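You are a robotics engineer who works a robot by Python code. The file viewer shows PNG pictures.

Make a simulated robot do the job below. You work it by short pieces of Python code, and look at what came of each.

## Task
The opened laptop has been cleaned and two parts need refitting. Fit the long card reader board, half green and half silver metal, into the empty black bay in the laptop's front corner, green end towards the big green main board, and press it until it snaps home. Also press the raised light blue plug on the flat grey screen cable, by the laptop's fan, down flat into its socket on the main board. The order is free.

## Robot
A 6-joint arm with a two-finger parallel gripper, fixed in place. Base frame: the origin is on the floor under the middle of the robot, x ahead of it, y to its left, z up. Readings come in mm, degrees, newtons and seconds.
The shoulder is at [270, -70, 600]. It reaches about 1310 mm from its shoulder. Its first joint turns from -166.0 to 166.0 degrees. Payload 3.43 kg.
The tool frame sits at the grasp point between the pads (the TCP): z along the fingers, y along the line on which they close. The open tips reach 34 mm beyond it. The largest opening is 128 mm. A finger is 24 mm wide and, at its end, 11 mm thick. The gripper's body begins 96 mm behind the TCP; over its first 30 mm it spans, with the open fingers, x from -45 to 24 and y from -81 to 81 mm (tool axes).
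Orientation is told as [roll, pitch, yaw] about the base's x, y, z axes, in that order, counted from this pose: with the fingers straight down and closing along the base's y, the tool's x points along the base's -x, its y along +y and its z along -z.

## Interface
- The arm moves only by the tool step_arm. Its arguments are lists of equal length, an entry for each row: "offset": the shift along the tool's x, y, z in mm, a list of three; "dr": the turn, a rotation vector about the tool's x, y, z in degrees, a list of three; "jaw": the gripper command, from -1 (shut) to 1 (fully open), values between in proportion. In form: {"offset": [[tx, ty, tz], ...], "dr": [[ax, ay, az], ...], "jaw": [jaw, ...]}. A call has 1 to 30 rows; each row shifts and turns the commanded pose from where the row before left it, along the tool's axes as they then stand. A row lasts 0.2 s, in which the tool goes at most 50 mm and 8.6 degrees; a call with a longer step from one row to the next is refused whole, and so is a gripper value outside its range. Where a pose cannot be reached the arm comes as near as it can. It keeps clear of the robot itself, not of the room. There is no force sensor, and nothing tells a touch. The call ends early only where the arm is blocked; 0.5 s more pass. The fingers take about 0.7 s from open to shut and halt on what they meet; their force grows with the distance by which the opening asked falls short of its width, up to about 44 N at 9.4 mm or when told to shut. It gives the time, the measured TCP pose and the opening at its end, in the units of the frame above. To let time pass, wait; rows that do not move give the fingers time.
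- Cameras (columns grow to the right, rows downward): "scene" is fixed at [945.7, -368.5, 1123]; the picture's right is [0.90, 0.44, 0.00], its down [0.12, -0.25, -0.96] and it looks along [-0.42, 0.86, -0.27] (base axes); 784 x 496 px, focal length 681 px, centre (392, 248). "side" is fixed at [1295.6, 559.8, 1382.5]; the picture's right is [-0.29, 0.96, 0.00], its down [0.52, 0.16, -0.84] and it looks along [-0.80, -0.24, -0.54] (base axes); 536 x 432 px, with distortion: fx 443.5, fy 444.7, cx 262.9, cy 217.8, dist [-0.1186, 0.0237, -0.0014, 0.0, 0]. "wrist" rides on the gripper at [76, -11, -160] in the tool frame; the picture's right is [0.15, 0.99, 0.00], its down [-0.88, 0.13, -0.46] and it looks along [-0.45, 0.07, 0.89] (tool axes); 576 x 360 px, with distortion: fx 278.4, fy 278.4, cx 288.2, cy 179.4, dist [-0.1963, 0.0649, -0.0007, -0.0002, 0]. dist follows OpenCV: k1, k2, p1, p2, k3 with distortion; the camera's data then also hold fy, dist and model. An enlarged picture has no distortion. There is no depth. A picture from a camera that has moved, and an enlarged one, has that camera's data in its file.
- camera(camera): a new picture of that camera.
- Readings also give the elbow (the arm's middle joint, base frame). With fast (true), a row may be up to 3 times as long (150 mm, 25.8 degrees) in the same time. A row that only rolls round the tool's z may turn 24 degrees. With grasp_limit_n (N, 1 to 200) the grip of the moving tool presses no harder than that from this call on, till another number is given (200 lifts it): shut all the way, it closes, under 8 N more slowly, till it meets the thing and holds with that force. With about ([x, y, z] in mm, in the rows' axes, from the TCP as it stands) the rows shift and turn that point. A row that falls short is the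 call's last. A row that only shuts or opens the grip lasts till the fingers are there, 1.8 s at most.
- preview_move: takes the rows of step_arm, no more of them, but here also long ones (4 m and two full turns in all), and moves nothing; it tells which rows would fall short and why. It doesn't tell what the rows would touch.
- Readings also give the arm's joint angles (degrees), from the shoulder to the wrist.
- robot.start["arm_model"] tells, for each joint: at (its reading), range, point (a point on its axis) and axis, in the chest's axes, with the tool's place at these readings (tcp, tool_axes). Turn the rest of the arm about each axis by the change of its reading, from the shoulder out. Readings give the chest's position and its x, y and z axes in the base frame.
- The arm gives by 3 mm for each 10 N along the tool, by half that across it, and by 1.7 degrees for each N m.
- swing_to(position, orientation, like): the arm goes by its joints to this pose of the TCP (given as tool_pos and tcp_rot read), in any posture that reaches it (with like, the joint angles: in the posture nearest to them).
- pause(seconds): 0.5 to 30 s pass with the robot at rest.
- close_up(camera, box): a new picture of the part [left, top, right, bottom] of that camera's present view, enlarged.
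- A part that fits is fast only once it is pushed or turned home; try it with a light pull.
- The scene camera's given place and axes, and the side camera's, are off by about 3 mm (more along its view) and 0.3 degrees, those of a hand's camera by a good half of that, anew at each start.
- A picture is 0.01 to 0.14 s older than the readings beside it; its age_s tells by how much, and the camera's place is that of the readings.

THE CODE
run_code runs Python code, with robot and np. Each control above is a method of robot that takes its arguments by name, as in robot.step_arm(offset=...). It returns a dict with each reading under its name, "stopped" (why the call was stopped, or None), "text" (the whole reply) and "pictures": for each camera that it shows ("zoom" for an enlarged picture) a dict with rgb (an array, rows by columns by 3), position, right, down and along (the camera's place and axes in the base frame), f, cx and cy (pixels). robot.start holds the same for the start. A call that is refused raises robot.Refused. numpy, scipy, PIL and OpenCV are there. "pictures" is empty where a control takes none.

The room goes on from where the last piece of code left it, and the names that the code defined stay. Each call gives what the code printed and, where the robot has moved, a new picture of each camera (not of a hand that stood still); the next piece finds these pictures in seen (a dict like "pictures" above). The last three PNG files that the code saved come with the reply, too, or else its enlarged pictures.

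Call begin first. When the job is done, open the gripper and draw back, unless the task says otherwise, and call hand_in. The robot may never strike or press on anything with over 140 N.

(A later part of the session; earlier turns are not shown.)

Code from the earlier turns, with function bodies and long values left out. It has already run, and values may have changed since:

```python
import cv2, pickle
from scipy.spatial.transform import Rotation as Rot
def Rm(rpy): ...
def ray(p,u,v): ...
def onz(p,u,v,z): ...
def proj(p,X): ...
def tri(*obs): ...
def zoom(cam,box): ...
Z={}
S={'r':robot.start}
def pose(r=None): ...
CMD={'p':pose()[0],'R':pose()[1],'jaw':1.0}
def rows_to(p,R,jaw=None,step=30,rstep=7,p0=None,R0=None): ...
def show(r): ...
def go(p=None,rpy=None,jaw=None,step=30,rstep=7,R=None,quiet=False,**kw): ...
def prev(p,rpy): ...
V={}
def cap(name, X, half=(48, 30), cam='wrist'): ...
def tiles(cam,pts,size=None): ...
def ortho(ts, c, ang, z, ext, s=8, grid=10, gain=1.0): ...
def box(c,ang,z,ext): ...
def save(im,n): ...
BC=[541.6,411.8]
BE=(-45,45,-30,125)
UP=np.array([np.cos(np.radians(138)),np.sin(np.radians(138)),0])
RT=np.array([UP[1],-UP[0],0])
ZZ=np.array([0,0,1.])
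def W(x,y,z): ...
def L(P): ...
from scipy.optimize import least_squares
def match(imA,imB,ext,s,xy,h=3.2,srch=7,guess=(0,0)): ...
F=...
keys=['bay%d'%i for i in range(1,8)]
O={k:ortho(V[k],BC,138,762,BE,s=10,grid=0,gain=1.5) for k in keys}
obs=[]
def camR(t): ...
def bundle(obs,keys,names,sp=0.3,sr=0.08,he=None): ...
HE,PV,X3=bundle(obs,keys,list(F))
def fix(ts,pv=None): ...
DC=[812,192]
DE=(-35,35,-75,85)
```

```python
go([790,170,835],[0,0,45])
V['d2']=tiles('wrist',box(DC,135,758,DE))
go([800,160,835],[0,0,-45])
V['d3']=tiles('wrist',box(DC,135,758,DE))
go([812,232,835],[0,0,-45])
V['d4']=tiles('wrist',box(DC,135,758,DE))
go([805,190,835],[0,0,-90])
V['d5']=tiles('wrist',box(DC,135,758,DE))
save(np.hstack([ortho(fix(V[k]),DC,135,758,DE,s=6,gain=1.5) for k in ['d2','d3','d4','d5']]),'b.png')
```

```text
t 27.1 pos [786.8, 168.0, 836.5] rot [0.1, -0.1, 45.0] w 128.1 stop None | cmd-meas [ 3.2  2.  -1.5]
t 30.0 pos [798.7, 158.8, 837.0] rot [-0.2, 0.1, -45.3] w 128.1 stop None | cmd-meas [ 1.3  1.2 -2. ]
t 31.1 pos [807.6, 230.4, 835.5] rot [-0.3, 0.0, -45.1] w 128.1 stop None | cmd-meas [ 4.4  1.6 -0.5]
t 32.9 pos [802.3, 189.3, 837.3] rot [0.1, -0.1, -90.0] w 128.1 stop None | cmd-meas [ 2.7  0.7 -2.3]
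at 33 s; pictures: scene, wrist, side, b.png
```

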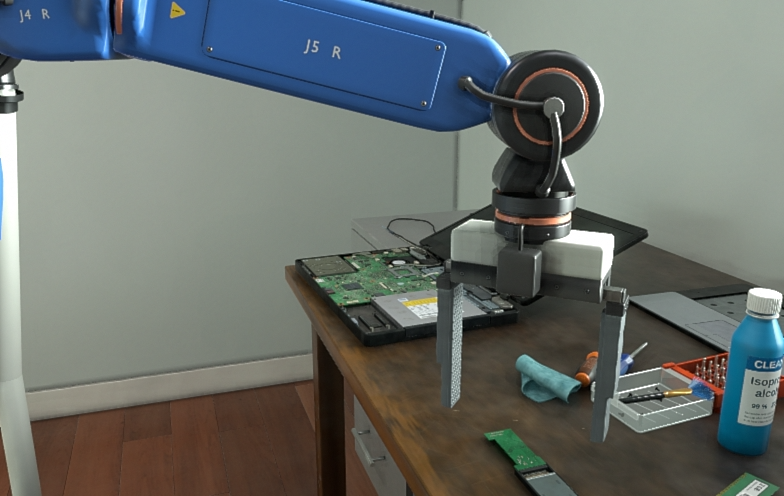

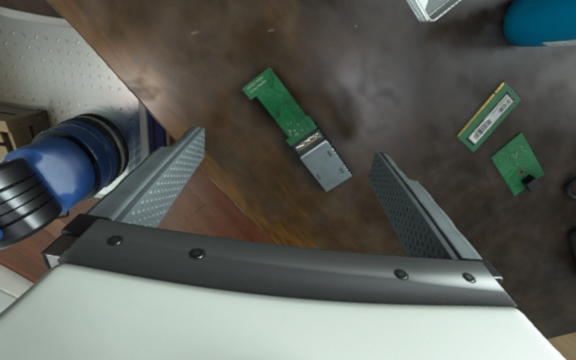

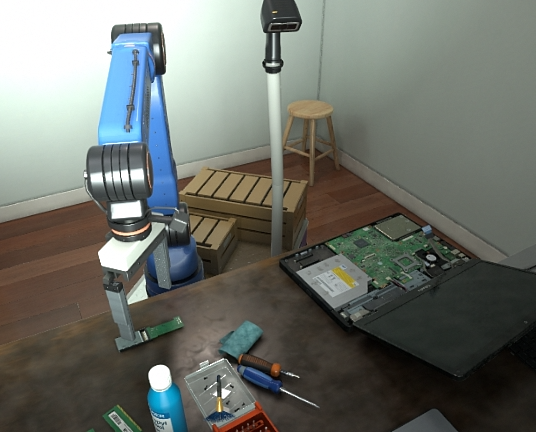

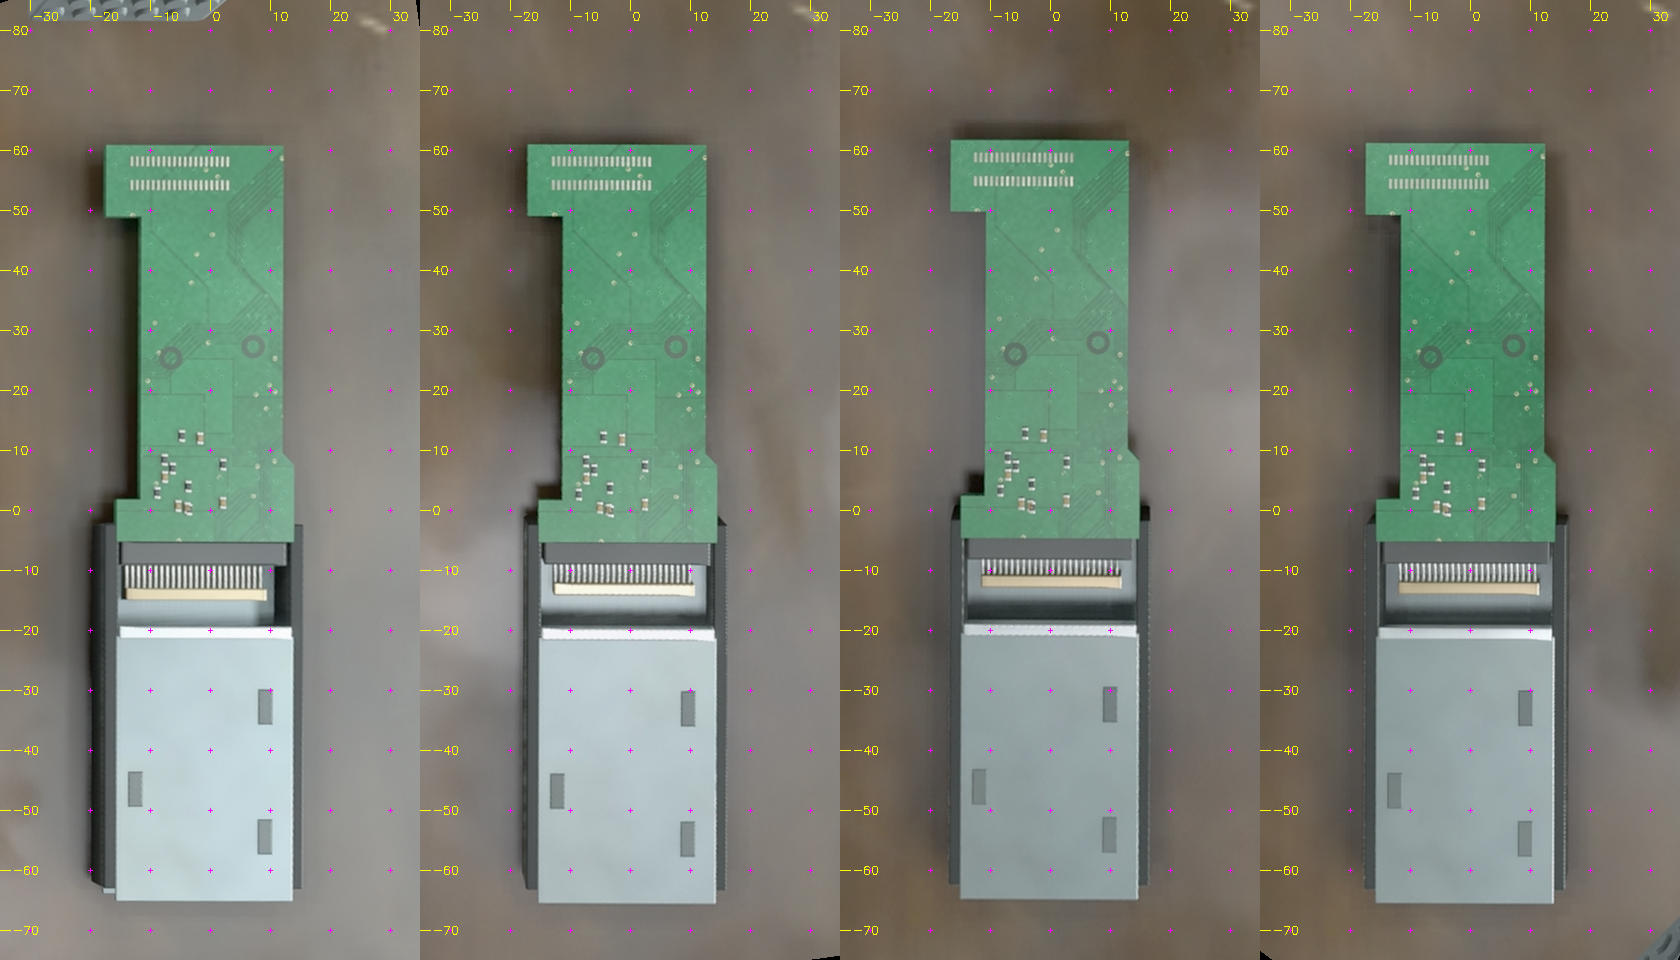

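```python
UP2=np.array([np.cos(np.radians(135)),np.sin(np.radians(135)),0]);RT2=np.array([UP2[1],-UP2[0],0])
def W2(x,y,z): return np.array([DC[0],DC[1],0])+x*RT2+y*UP2+z*ZZ
def L2(P):
    d=np.array(P)-np.array([DC[0],DC[1],0]);return np.array([d@RT2,d@UP2,d@ZZ])
F2={'ringL':(-5.5,25.5,2.5),'ringR':(8.3,27.5,2.5),'padL':(-12.2,56.3,3),'padR':(4.1,56.3,3),'cmp':(-6,6.8,3),'cmp2':(3.1,7.6,1.6),'sl1':(10.3,-32.6,3.4),'sl2':(-11.4,-46.4,3.1),'sl3':(10.3,-54.4,3.4),'cornL':(-14.4,-65,1.),'cornR':(15,-65,1.),'gTL':(-16.2,61,1.2),'gTR':(13.4,61,1.2),'gold':(11.8,-12.8,1.2),'gBL':(-14.4,-5,1.),'gBR':(15.1,-5,1.)}
dk=['d%d'%i for i in range(1,6)]
O2={k:ortho(fix(V[k]),DC,135,758,DE,s=10,grid=0,gain=1.3) for k in dk}
obs2=[]
for k in dk:
    line=[];t=V[k][0];tf=fix([t])[0]
    for n,(x,y,h) in F2.items():
        xy,c=match(O2['d1'],O2[k],DE,10,(x,y),h,2.2,(-.7,0))
        line.append('%s:%.2f'%(n,c))
        if c>0.8:
            P=W2(xy[0],xy[1],758);P=t['position']+camR(t)@(camR(tf).T@(P-tf['position']))
            obs2.append((k,n,P))
    print(k,' '.join(line))
HE0=HE.copy()
HE,PV,X3=bundle(obs+obs2,keys+dk,list(F)+list(F2),sp=0.5)
for n in F: print(n,L(X3[n]).round(2))
for n in F2: print(n,L2(X3[n]).round(2))
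for k,(u,v),y in [('fl',(395,122),64.05),('fl',(397,283),64.05),('fr',(752-576,83),-64.05),('fr',(705-576,232),-64.05)]:
    for name,t in [('raw',Z[k]),('fix',fix([Z[k]|{'tool':V['d1'][0]['tool']}])[0])]:
        p,R=V['d1'][0]['tool'];o,d=ray(t,u,v);o=R.T@(o-p);d=R.T@d
        print(k,name,'on z=34:',(o+d*(34-o[2])/d[2]).round(2))
```

```text
d1 ringL:1.00 ringR:1.00 padL:1.00 padR:1.00 cmp:1.00 cmp2:1.00 sl1:1.00 sl2:1.00 sl3:1.00 cornL:1.00 cornR:1.00 gTL:1.00 gTR:1.00 gold:1.00 gBL:1.00 gBR:1.00
d2 ringL:0.96 ringR:0.97 padL:0.97 padR:0.96 cmp:0.93 cmp2:0.92 sl1:0.99 sl2:0.99 sl3:0.99 cornL:0.99 cornR:0.98 gTL:0.97 gTR:0.97 gold:0.75 gBL:0.83 gBR:0.88
d3 ringL:0.97 ringR:0.95 padL:0.96 padR:0.98 cmp:0.96 cmp2:0.95 sl1:0.99 sl2:0.99 sl3:0.99 cornL:0.99 cornR:0.99 gTL:0.99 gTR:0.99 gold:0.98 gBL:0.83 gBR:0.98
d4 ringL:0.95 ringR:0.91 padL:0.96 padR:0.95 cmp:0.97 cmp2:0.97 sl1:0.99 sl2:0.98 sl3:0.99 cornL:0.99 cornR:0.99 gTL:0.97 gTR:0.95 gold:0.96 gBL:0.84 gBR:0.83
d5 ringL:0.97 ringR:0.95 padL:0.98 padR:0.97 cmp:0.95 cmp2:0.95 sl1:0.99 sl2:0.98 sl3:0.99 cornL:0.99 cornR:0.99 gTL:0.99 gTR:0.98 gold:0.88 gBL:0.82 gBR:0.93
he [-0.19 -1.49 -0.66 -0.1  -0.1   0.07] sd [0.58 1.21 2.02 0.1  0.13 0.17] rms 0.05957025350106172
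[[-0.5   0.58  0.29  0.    0.01  0.05]
 [ 1.01 -0.63 -0.22 -0.01 -0.02 -0.02]
 [-1.29  0.02  0.75  0.    0.02 -0.08]
 [ 0.41  0.44 -0.29  0.01 -0.01  0.08]
 [-0.15 -0.46 -0.01 -0.02 -0.    0.01]
 [ 0.26  0.29 -0.43  0.02 -0.01 -0.03]
 [-0.03 -0.28  0.12  0.    0.   -0.03]
 [-0.48 -0.33  0.27 -0.01  0.   -0.03]
 [-0.05  0.05  0.61  0.01 -0.01  0.01]
 [ 0.04  0.14 -0.16 -0.    0.   -0.  ]
 [ 0.07 -0.17 -0.14 -0.    0.01  0.02]
 [ 0.36  0.3  -0.44  0.01 -0.01  0.01]]
post1 [-12.79   1.21 766.78]
post2 [ 10.89   1.4  766.78]
scrA [-24.34 101.76 768.21]
scrB [ 18.99 110.02 768.25]
dvd [ 25.99  92.81 771.72]
boss1 [-25.18  86.02 766.72]
boss2 [-23.51 -14.65 766.72]
f1 [-15.3   64.38 762.8 ]
f2 [ 10.44  60.77 762.72]
f3 [ 17.33  68.63 762.69]
f4 [ -1.27  36.01 762.73]
f5 [  1.03   1.47 762.66]
f7 [ 10.25  89.49 762.73]
rail1 [-13.07  47.55 766.9 ]
rail2 [ 10.49  47.63 766.92]
c1 [  7.28 100.47 768.14]
c2 [ 13.54 102.5  768.01]
c3 [ -7.94 110.72 768.26]
slotL [-13.44 101.19 769.76]
slotR [1.7000e-01 1.0118e+02 7.6976e+02]
ringL [ -6.25  25.66 756.47]
ringR [  7.65  27.71 756.46]
padL [-13.08  56.7  756.73]
padR [  3.33  56.74 756.69]
cmp [ -6.72   6.95 756.93]
cmp2 [  2.42   7.77 756.91]
sl1 [  9.78 -32.77 756.63]
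sl2 [-12.03 -46.72 756.63]
sl3 [  9.83 -54.72 756.64]
cornL [-15.   -65.44 756.7 ]
cornR [ 14.64 -65.47 756.46]
gTL [-17.15  61.42 756.38]
gTR [ 12.77  61.49 756.22]
gold [ 11.67 -14.09 753.05]
gBL [-15.19  -4.07 756.55]
gBR [ 14.65  -5.12 756.13]
fl raw on z=34: [  9.81 -64.13  34.  ]
fl fix on z=34: [ 11.1  -64.82  34.  ]
fl raw on z=34: [-13.41 -63.67  34.  ]
fl fix on z=34: [-12.15 -64.42  34.  ]
fr raw on z=34: [10.   66.37 34.  ]
fr fix on z=34: [11.09 65.68 34.  ]
fr raw on z=34: [-13.31  66.39  34.  ]
fr fix on z=34: [-12.24  65.67  34.  ]
at 33 s; pictures: none, as the robot has not moved
```

```python
def jw(w): return w/64.05-1
go(W2(-.2,-16,830),[0,0,-44.9],jaw=jw(48))
r=robot.pause(seconds=1);S['r']=r;show(r)
go(W2(-.2,-16,802),step=8)
r=robot.pause(seconds=1);S['r']=r;show(r);print(L2(pose()[0]))
for i in range(2):
    r=go(CMD['p']+[0,0,-1]);print(L2(pose()[0]))
r=robot.pause(seconds=1);S['r']=r;show(r);print(L2(pose()[0]))
z=cap('s1',W2(0,-16,760),(65,41),'scene')
```

```text
t 34.7 pos [820.4, 180.1, 831.0] rot [-0.1, -0.1, -45.1] w 48.1 stop None | cmd-meas [ 2.8  0.4 -1. ]
t 35.7 pos [820.3, 180.0, 831.0] rot [-0.1, -0.1, -45.4] w 48.1 stop None | cmd-meas [ 2.9  0.5 -1. ]
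t 36.9 pos [821.1, 179.6, 802.7] rot [-0.1, -0.1, -45.4] w 48.1 stop None | cmd-meas [ 2.1  0.9 -0.7]
t 37.9 pos [821.2, 179.7, 802.7] rot [-0.1, -0.1, -45.4] w 48.1 stop None | cmd-meas [ 2.   0.8 -0.7]
[ -2.19203102 -15.2027958  802.7       ]
t 38.6 pos [821.1, 181.0, 802.2] rot [-0.1, -0.1, -45.4] w 48.1 stop None | cmd-meas [ 2.1 -0.5 -1.2]
[ -1.34350288 -14.2128463  802.2       ]
t 39.4 pos [822.5, 179.3, 800.4] rot [-0.1, -0.1, -45.4] w 48.1 stop None | cmd-meas [ 0.7  1.2 -0.4]
[ -1.55563492 -16.40487732 800.4       ]
t 40.4 pos [822.6, 179.3, 800.4] rot [-0.1, -0.1, -45.4] w 48.1 stop None | cmd-meas [ 0.6  1.2 -0.4]
[ -1.48492424 -16.475588   800.4       ]
at 40 s; pictures: scene, wrist, side, 113_zoom.png
```

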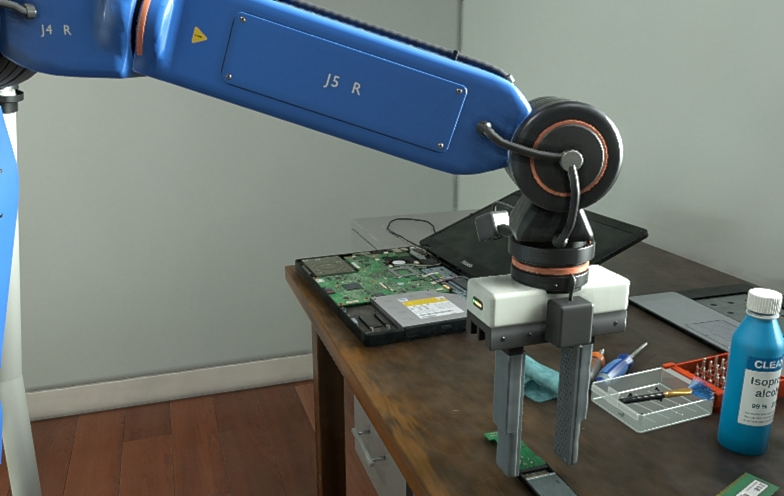

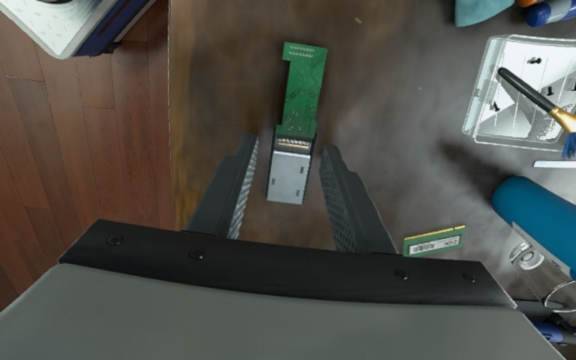

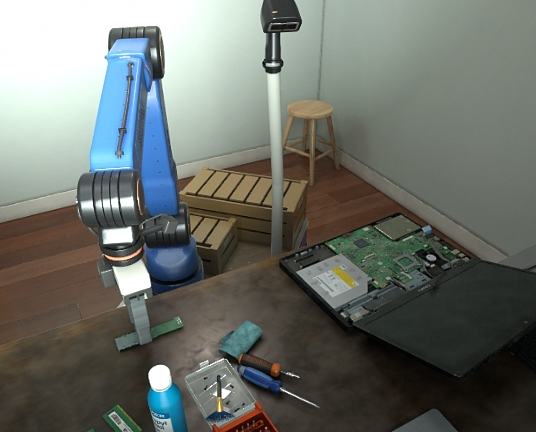

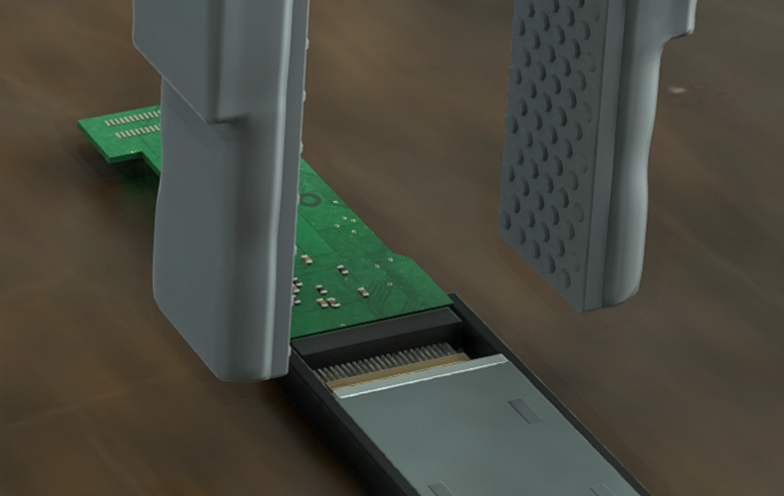

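```python
# camera-in-tool (calibrated)
_Ts=[]
for k in keys+dk:
    t=fix(V[k][:1])[0];p,R=t['tool'];_Ts.append((R.T@(t['position']-p),R.T@camR(t)))
CT=np.mean([a for a,b in _Ts],0);CR=Rot.from_matrix([b for a,b in _Ts]).mean().as_matrix()
print(CT,np.std([a for a,b in _Ts],0))
def setcam(ts,pc,Rc):
    out=[]
    for t in ts:
        t=dict(t);t['position']=pc;t['right'],t['down'],t['along']=Rc.T;out.append(t)
    return out
def patch(ts,P,ang,h,s=10): return ortho(ts,P[:2],ang,P[2],(-h,h+.5/s,-h-.5/s,h),s=s,grid=0,gain=1.4)
def mkmodel(view,names,FF,ang):
    ts=fix(V[view],PV[view])
    return {n:(X3[n].copy(),patch(ts,X3[n],ang,round(FF[n][2],1)),round(FF[n][2],1),ang) for n in names}
MB=mkmodel('d1',['ringL','ringR','padL','padR','cmp','cmp2','sl1','sl2','sl3','cornL','cornR','gTL','gTR'],F2,135)
ML=mkmodel('bay7',['post1','post2','scrA','scrB','dvd','boss1','boss2','rail1','rail2','c1','c2','c3','slotL','slotR'],F,138)
def pnp(ts,M,pc,Rc,srch=4,thr=.8,sr=0.15,verbose=False):
    Rp=Rc.copy()
    for it,sx in enumerate([srch,1.2]):
        tt=setcam(ts,pc,Rc);D=[];used=[]
        for n,(P,T,h,ang) in M.items():
            I=patch(tt,P,ang,h+sx)
            c=cv2.matchTemplate(I.astype('f4'),T.astype('f4'),cv2.TM_CCOEFF_NORMED);j,i=np.unravel_index(c.argmax(),c.shape)
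            if c.max()<thr or not(0<i<c.shape[1]-1 and 0<j<c.shape[0]-1): continue
            di=.5*(c[j,i-1]-c[j,i+1])/(c[j,i-1]-2*c[j,i]+c[j,i+1]);dj=.5*(c[j-1,i]-c[j+1,i])/(c[j-1,i]-2*c[j,i]+c[j+1,i])
            up=np.array([np.cos(np.radians(ang)),np.sin(np.radians(ang)),0]);rt=np.array([up[1],-up[0],0])
            Q=P+rt*((i+di)/10-sx)-up*((j+dj)/10-sx);d=Rc.T@(Q-pc);D.append((P,d[:2]/d[2]));used.append(n)
        def res(x):
            R=Rot.from_rotvec(np.radians(x[3:])).as_matrix()@Rp;r=[]
            for P,m in D:
                d=R.T@(P-pc-x[:3]);r+=list((d[:2]/d[2]-m)*220/.06)
            return np.concatenate([r,x[3:]/sr])
        s=least_squares(res,np.zeros(6),loss='cauchy')
        pc=pc+s.x[:3];Rc=Rot.from_rotvec(np.radians(s.x[3:])).as_matrix()@Rp
    e=np.linalg.norm(s.fun[:-3].reshape(-1,2),axis=1)*.06
    if verbose: print(dict(zip(used,e.round(2))))
    return pc,Rc,len(D),np.median(e)
def rpy(R): return Rot.from_matrix(R@np.diag([-1.,1,-1])).as_euler('xyz',degrees=True)
def locate(M,Lf,name='last',pts=None,verbose=False):
    ts=tiles('wrist',np.array([m[0] for m in M.values()]+[m[0]+[4,4,0] for m in M.values()]+[m[0]-[4,4,0] for m in M.values()]+[m[0]+[4,-4,0] for m in M.values()]+[m[0]-[4,-4,0] for m in M.values()]) if pts is None else pts)
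    t=fix(ts[:1])[0]
    pc,Rc,n,e=pnp(ts,M,t['position'],camR(t),verbose=verbose)
    R=Rc@CR.T;p=pc-R@CT;V[name]=setcam(ts,pc,Rc)
    print('vis TCP',Lf(p).round(2),'tip',Lf(p+34*R[:,2]).round(2),'rpy',rpy(R).round(2),'n',n,'e',round(e,3),'| read',Lf(pose()[0]).round(1),'cmd',Lf(CMD['p']).round(2))
    return p,R
p,R=locate(MB,L2,verbose=True)
for d in ([0,0,-2],[0,0,-2],RT2*1,RT2*1):
    go(CMD['p']+d,quiet=True);locate(MB,L2)
```

```text
[  76.69791746  -12.1469808  -160.14475843] [0.74063915 0.81830962 0.5594051 ]
{'ringL': np.float64(0.03), 'ringR': np.float64(0.03), 'padL': np.float64(0.0), 'padR': np.float64(0.01), 'cmp': np.float64(0.0), 'cmp2': np.float64(0.01), 'sl1': np.float64(0.0), 'sl2': np.float64(0.0), 'sl3': np.float64(0.01), 'cornL': np.float64(0.01), 'cornR': np.float64(0.01), 'gTL': np.float64(0.02), 'gTR': np.float64(0.01)}
vis TCP [ -2.6  -15.57 800.99] tip [ -2.69 -15.65 766.99] rpy [ -0.16  -0.13 -45.3 ] n 13 e 0.009 | read [ -1.5 -16.5 800.4] cmd [-2.0e-01 -1.6e+01  8.0e+02]
vis TCP [ -2.13 -15.54 799.12] tip [ -2.23 -15.57 765.12] rpy [-1.700e-01 -4.000e-02 -4.529e+01] n 13 e 0.012 | read [ -2.8 -16.4 799.2] cmd [-2.00e-01 -1.60e+01  7.98e+02]
vis TCP [ -2.54 -15.73 797.17] tip [ -2.65 -15.78 763.18] rpy [ -0.19  -0.09 -45.29] n 13 e 0.012 | read [ -2.  -16.4 798. ] cmd [-2.00e-01 -1.60e+01  7.96e+02]
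vis TCP [ -1.98 -16.33 797.4 ] tip [ -2.09 -16.4  763.4 ] rpy [ -0.18  -0.12 -45.29] n 13 e 0.013 | read [ -2.  -16.5 798. ] cmd [  0.8 -16.  796. ]
vis TCP [ -1.16 -16.01 797.62] tip [ -1.23 -16.06 763.62] rpy [ -0.11  -0.1  -45.29] n 13 e 0.013 | read [ -0.9 -15.6 797.2] cmd [  1.8 -16.  796. ]
at 43 s; pictures: scene, wrist, side, 136_zoom.png, 137_zoom.png, 138_zoom.png
```

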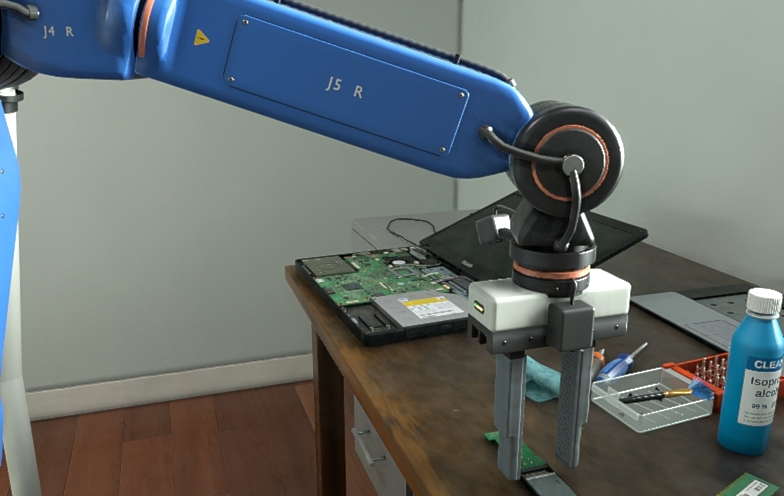

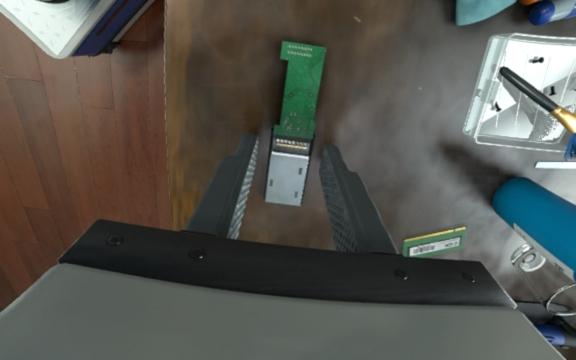

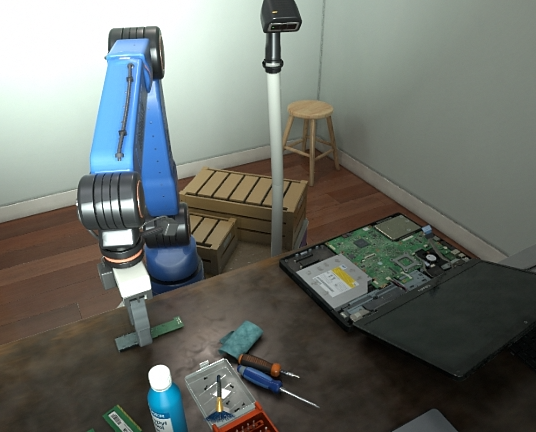

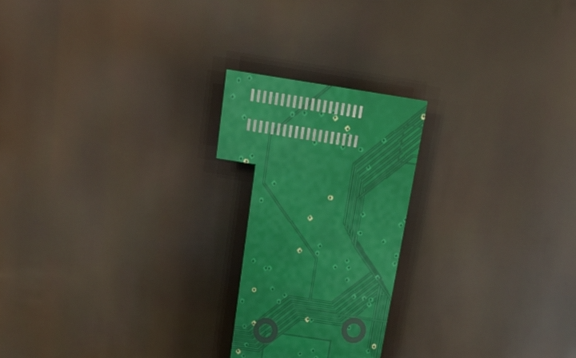

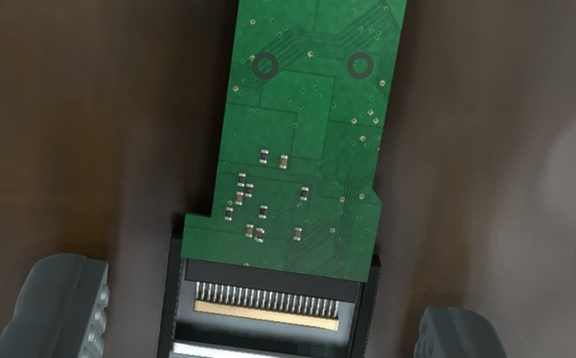

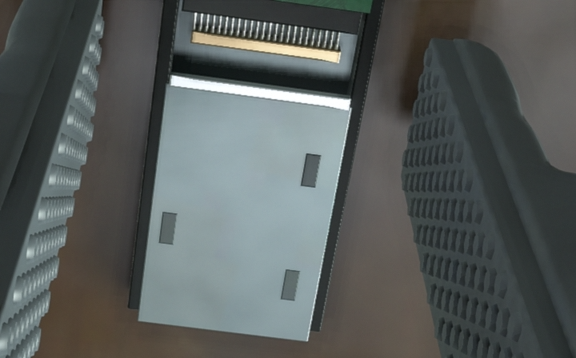

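```python
CRPY=np.array([0,0,-44.9])
CRPY=CRPY+[0.12,0.1,0.4]
go(CMD['p']+RT2*.7+[0,0,-6],CRPY,step=3,quiet=True);p,R=locate(MB,L2)
tip=L2(p+34*R[:,2])
go(CMD['p']+RT2*(-.4-tip[0])+[0,0,753.3-tip[2]],step=2,quiet=True);p,R=locate(MB,L2)
z=cap('s1',W2(0,-16,755),(65,41),'scene');save(z['rgb'],'a.png')
z=cap('s2',W2(0,-16,755),(44,36),'side');save(z['rgb'],'b.png')
```

```text
vis TCP [-1.1000e-01 -1.5100e+01  7.9205e+02] tip [-2.4000e-01 -1.5130e+01  7.5805e+02] rpy [ -0.21  -0.06 -44.8 ] n 13 e 0.011 | read [  0.  -15.6 791.3] cmd [  2.5 -16.  790. ]
vis TCP [-2.3000e-01 -1.5150e+01  7.8747e+02] tip [-3.5000e-01 -1.5190e+01  7.5347e+02] rpy [ -0.21  -0.06 -44.79] n 13 e 0.011 | read [-2.00e-01 -1.48e+01  7.86e+02] cmd [  2.34 -16.   785.25]
at 45 s; pictures: scene, wrist, side, a.png, b.png
```

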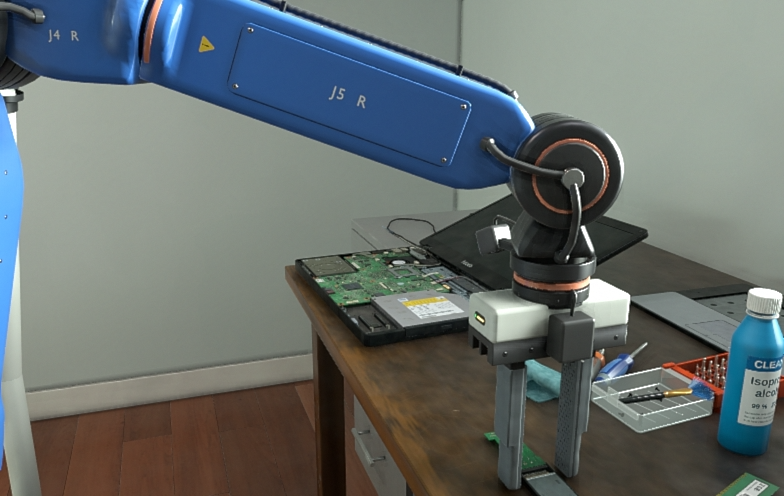

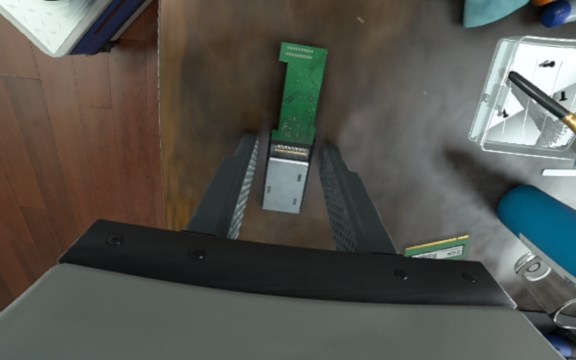

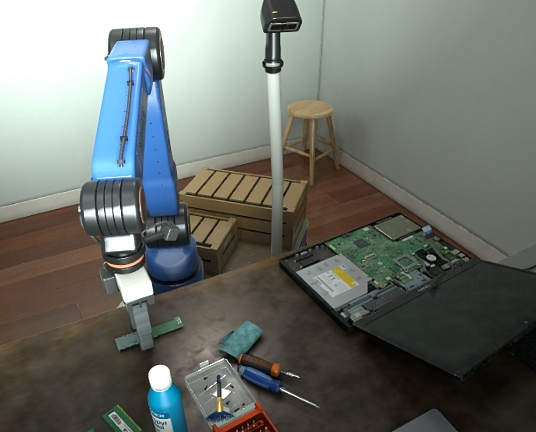

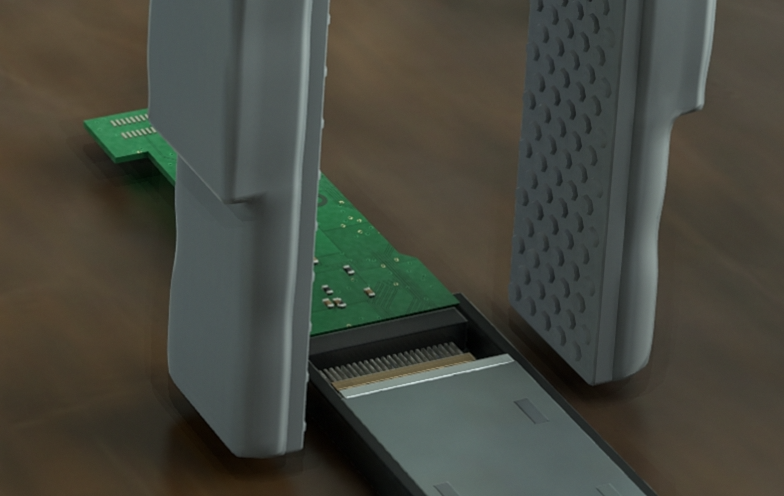

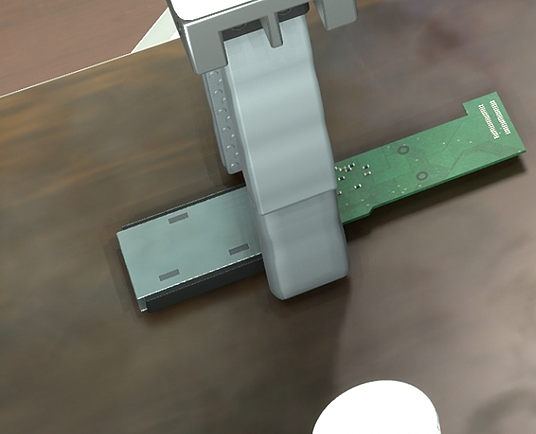

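```python
np.set_printoptions(suppress=True,precision=2)
z=V['s1']
pts=[X3['gTL'],X3['sl1'],X3['gBR'],X3['cmp2']]
uv=proj(z,pts);print(uv)
off=np.mean(np.array([[83,120],[530,410],[459,303],[370,291]])-uv,0);print(off,np.array([[83,120],[530,410],[459,303],[370,291]])-uv)
fp=[p+R@np.array([x,y,34]) for x in (-12,12) for y in(-25.1,25.1)]
print(proj(z,fp)+off)
im=cv2.resize(z['rgb'],None,fx=2,fy=2,interpolation=cv2.INTER_CUBIC)
for u,v in proj(z,fp+pts)+off: cv2.drawMarker(im,(int(u*2),int(v*2)),(255,0,0),cv2.MARKER_CROSS,10)
save(im,'a.png')
```

```text
[[ 71.46  94.96]
 [513.8  378.92]
 [444.99 275.61]
 [334.41 241.33]]
[19.33 33.29] [[11.54 25.04]
 [16.2  31.08]
 [14.01 27.39]
 [35.59 49.67]]
[[304.64 454.99]
 [597.71 390.7 ]
 [227.49 365.47]
 [512.55 305.54]]
at 45 s; pictures: a.png
```

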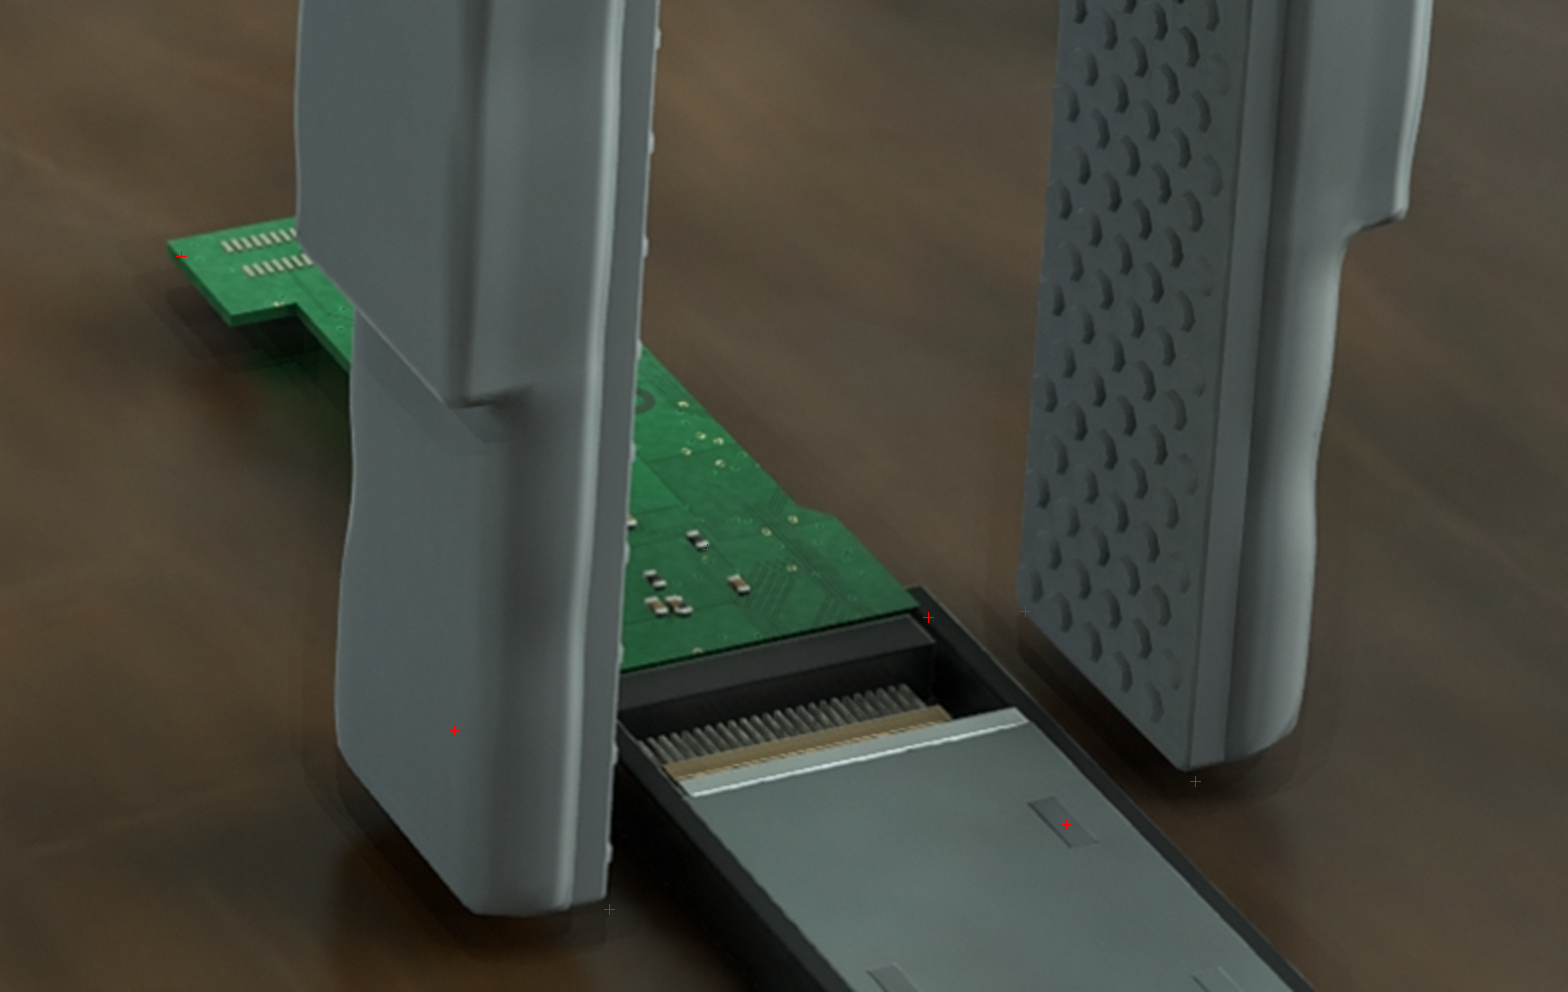

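```python
go(CMD['p']+[0,0,-.6],quiet=True);p,R=locate(MB,L2)
r=go(jaw=jw(38))
r=go(jaw=-1,grasp_limit_n=15)
r=robot.pause(seconds=0.7);S['r']=r;show(r)
p,R=locate(MB,L2)
go(CMD['p']+[0,0,12],step=3)
p,R=locate(MB,L2,pts=np.array([m[0]+[0,0,12] for m in MB.values()])) if False else (p,R)
z=cap('s1',W2(0,-5,768),(80,50),'scene');save(z['rgb'],'a.png')
```

```text
vis TCP [  0.22 -15.06 786.71] tip [  0.1  -15.1  752.71] rpy [ -0.21  -0.06 -44.79] n 13 e 0.009 | read [  1.4 -15.4 787.7] cmd [  2.34 -16.   784.65]
t 46.3 pos [823.9, 181.5, 786.6] rot [0.3, -0.2, -44.8] w 38.2 stop None | cmd-meas [ 1.1  0.8 -2. ]
t 47.1 pos [824.0, 181.6, 786.6] rot [0.2, -0.1, -44.8] w 33.1 stop None | cmd-meas [ 1.   0.7 -2. ]
t 47.8 pos [824.1, 181.6, 786.6] rot [0.2, -0.1, -44.7] w 33.1 stop None | cmd-meas [ 0.9  0.7 -2. ]
vis TCP [ -0.26 -14.42 786.96] tip [ -0.16 -14.52 752.96] rpy [  0.18  -0.17 -45.12] n 13 e 0.009 | read [  1.2 -15.9 786.6] cmd [  2.34 -16.   784.65]
t 48.9 pos [821.7, 180.5, 797.9] rot [0.2, -0.1, -44.8] w 33.1 stop None | cmd-meas [ 3.3  1.8 -1.3]
at 49 s; pictures: scene, wrist, side, a.png
```

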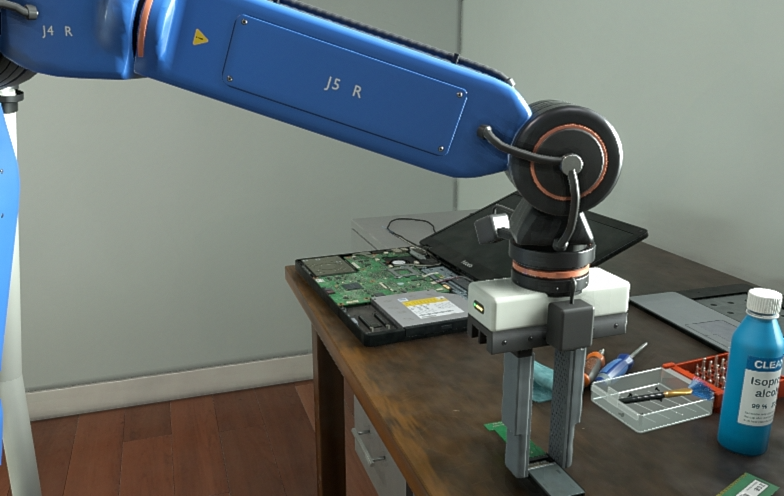

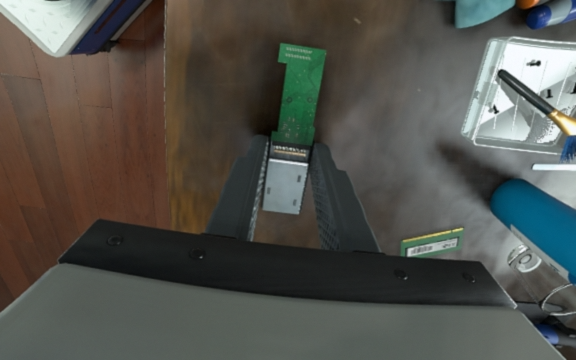

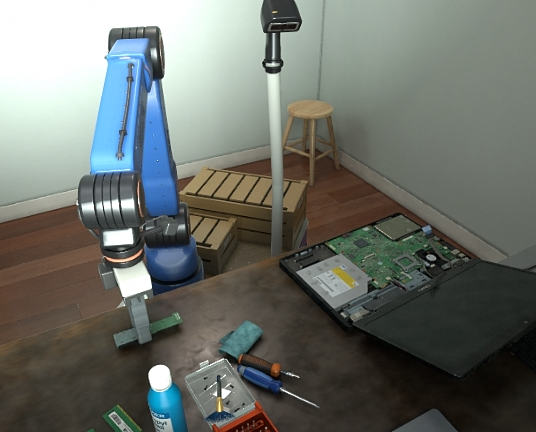

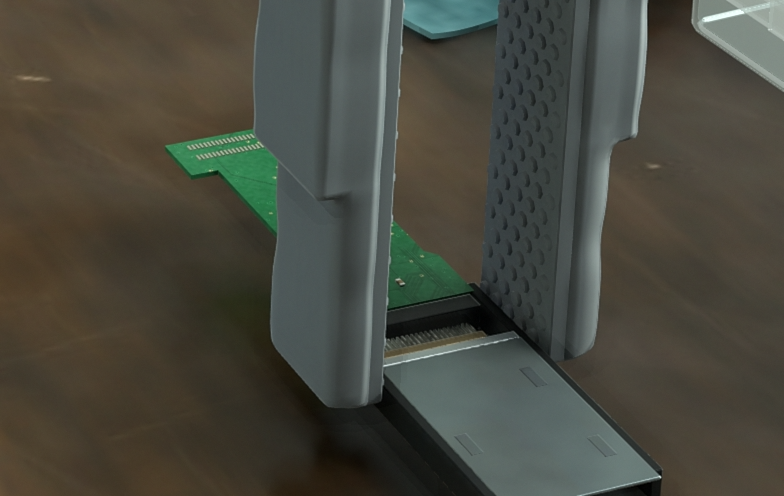

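```python
t=V['last'][0];INH=(t['position'].copy(),camR(t).copy())
def inhand(verbose=False):
    global INH
    p0=robot.camera(camera='wrist')['pictures']['wrist']
    t=fix([p0])[0]
    pts=np.array([m[0]+d for m in MB.values() for d in ([4,4,0],[-4,-4,0],[4,-4,0],[-4,4,0])])
    pw=(camR(t)@INH[1].T@(pts-INH[0]).T).T+t['position']
    ts=tiles('wrist',pw)
    pc,Rc,n,e=pnp(ts,MB,INH[0],INH[1],sr=1.0,verbose=verbose)
    INH=(pc,Rc);R=Rc@CR.T;p=pc-R@CT
    print('in hand: tip in board frame',L2(p+34*R[:,2]),'rpy',rpy(R),n,round(e,3))
inhand()
go([780,180,900],step=20)
Rt=Rot.from_rotvec(np.radians(-50)*np.array([np.cos(np.radians(25)),np.sin(np.radians(25)),0])).as_matrix()@Rm([0,0,-45])
print(Rt[:,2])
prev([720,170,960],rpy(Rt))
```

```text
in hand: tip in board frame [ -0.17 -14.52 752.96] rpy [  0.19  -0.14 -45.12] 13 0.011
t 50.7 pos [776.6, 177.0, 901.7] rot [0.2, -0.1, -44.8] w 33.1 stop None | cmd-meas [ 3.4  3.  -1.7]
[ 0.32 -0.69 -0.64]
every row is in reach
at 51 s; pictures: scene, wrist, side, 173_zoom.png, 174_zoom.png, 175_zoom.png
```

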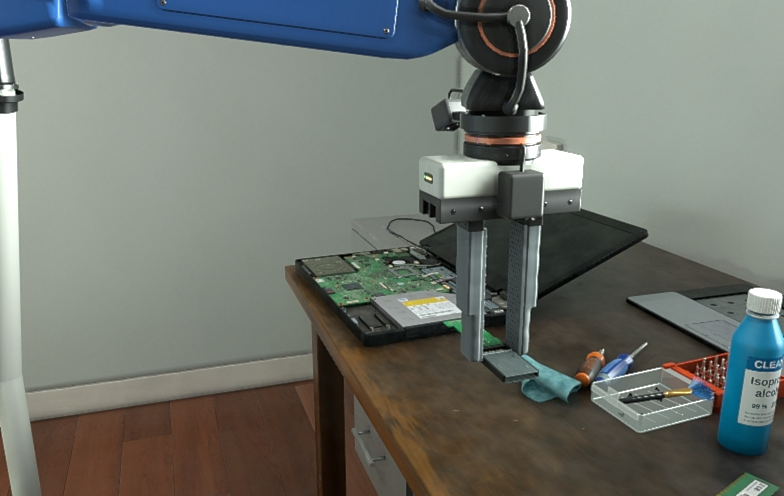

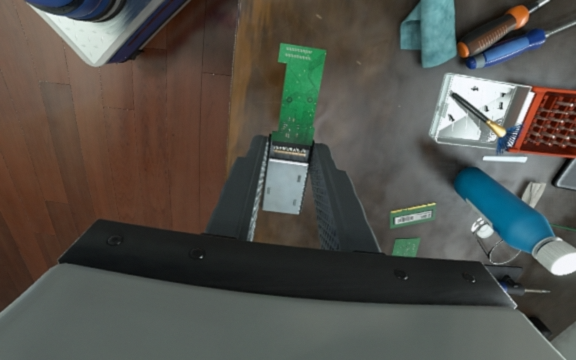

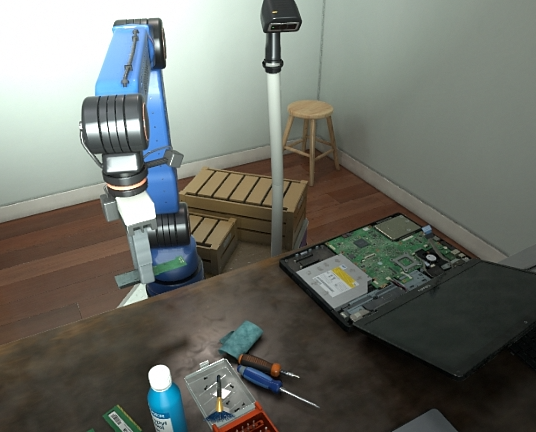

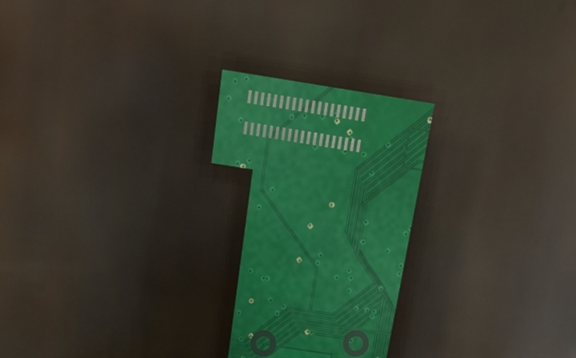

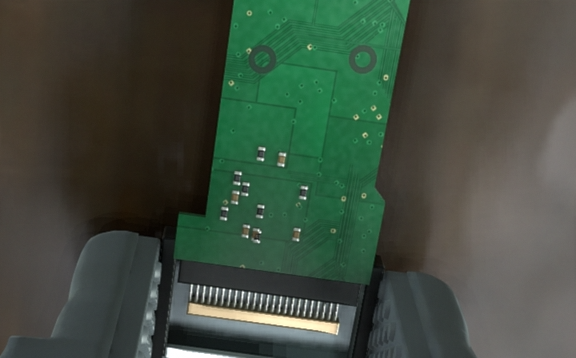

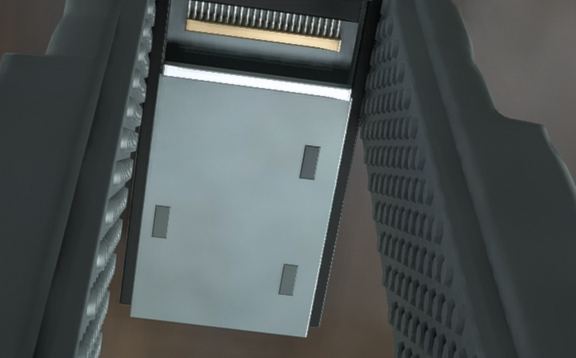

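```python
go([800,215,970],R=Rt,step=15,rstep=4)
p,R=pose()
z=cap('u1',p+34*R[:,2]+15*R[:,0],(100,63),'scene');save(z['rgb'],'a.png')
z=cap('u2',p+34*R[:,2]+60*R[:,0],(48,30),'scene');save(z['rgb'],'b.png')
```

```text
t 53.8 pos [796.6, 214.1, 970.3] rot [-22.4, -46.0, -35.4] w 33.1 stop None | cmd-meas [ 3.4  0.9 -0.3]
at 54 s; pictures: scene, wrist, side, a.png, b.png
```

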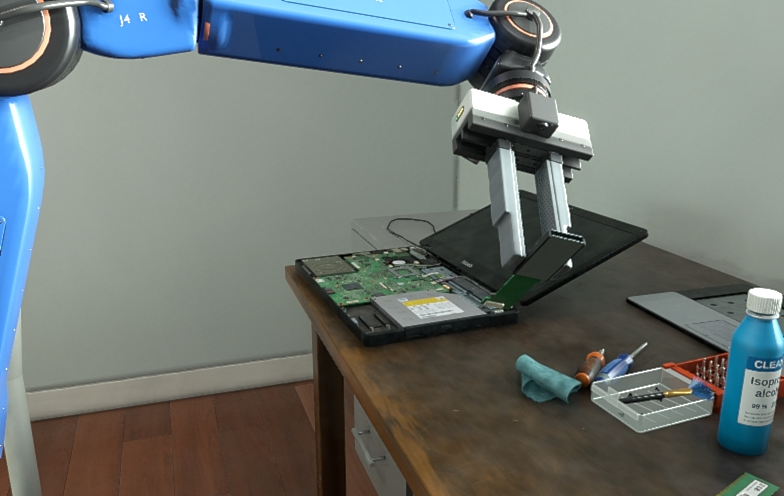

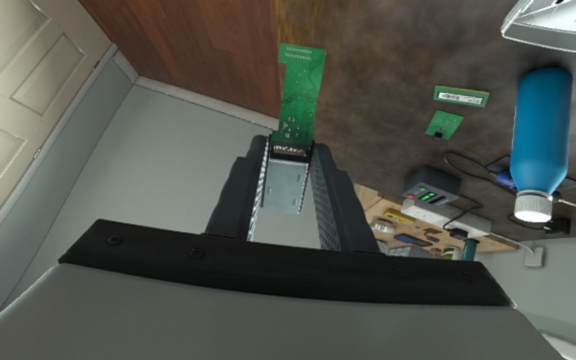

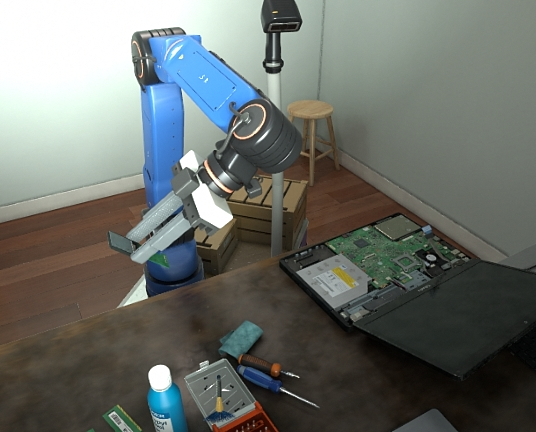

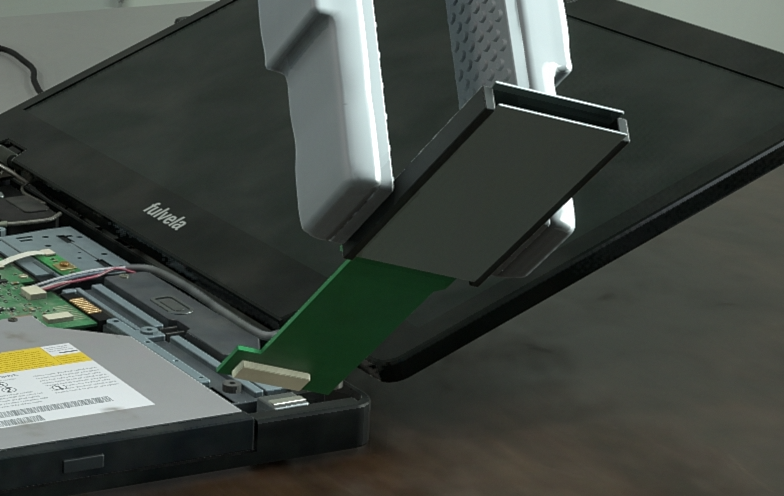

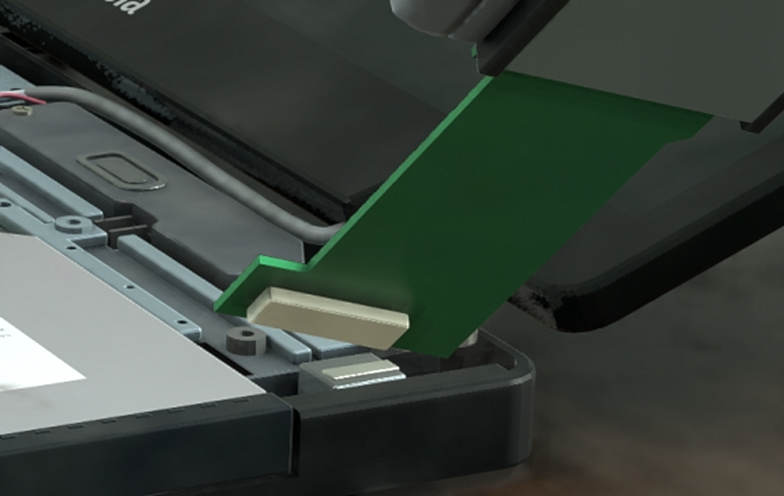

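```python
z=V['u2'];p,R=pose()
Rin=INH[1]@CR.T;pin=INH[0]-Rin@CT
def b2w(P,p,R): return p+R@Rin.T@(np.array(P)-pin)
def resid(x):
    dx,dy,th,cx,cy,w,l,h,du,dv=x[0],x[1],x[2],*x[3:10]
    pts=[W2(-17.15,61.42,756.4),W2(-17.15,49.5,756.4),W2(-17.15,61.42,756.4-th),W2(-17.15,49.5,756.4-th),W2(12.77,61.49,756.3-th),
     W2(cx-w,cy+l,756.4-th-h),W2(cx-w,cy-l,756.4-th-h),W2(cx+w,cy-l,756.4-th-h),W2(cx+w,cy+l,756.4-th-h),W2(cx-w,cy-l,756.4-th),W2(cx+w,cy-l,756.4-th),W2(cx-w,cy+l,756.4-th)]
    uv=proj(z,[b2w(q,p,R) for q in pts]);uv=(uv-uv.mean(0))*(1+dx/100)+uv.mean(0)+[du,dv]
    m=np.array([[213,305],[260,257],[217,312],[263,265],[447,358],[251,325],[273,302],[411,328],[390,350],[269,287],[408,314],[247,312]])
    return np.r_[(uv-m).ravel(),dx,dy]
s=least_squares(resid,[0,0,1.2,-5,56.7,9,3,2,0,0]);print(s.x,s.fun.round(1))
go([780,200,900],[0,0,-42],step=15,rstep=4)
go(W(-1,30,900),step=20)
go(W(-1,30,840),step=15)
inhand()
```

```text
[-0.38  0.    0.92 -4.88 56.78  8.91  2.88  1.82 20.92 43.68] [ 2.7  0.   0.5 -0.2 -0.9 -0.1 -2.1 -1.3 -0.2  1.7 -1.3 -1.2 -1.5 -1.3
 -0.4  1.1 -2.   1.8  1.7  0.   1.5  1.4  1.9 -1.8 -0.4  0. ]
t 56.7 pos [777.4, 198.7, 901.7] rot [-0.2, -0.1, -42.1] w 33.1 stop None | cmd-meas [ 2.6  1.3 -1.7]
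t 60.9 pos [515.6, 430.2, 902.1] rot [-0.2, -0.2, -42.1] w 33.1 stop None | cmd-meas [ 3.   0.9 -2.1]
t 62.0 pos [516.9, 428.8, 842.1] rot [-0.2, -0.1, -42.1] w 33.1 stop None | cmd-meas [ 1.7  2.3 -2.1]
in hand: tip in board frame [ -0.16 -14.57 752.98] rpy [  0.24  -0.2  -45.13] 11 0.013
at 62 s; pictures: scene, wrist, side, 190_zoom.png, 191_zoom.png, 192_zoom.png
```

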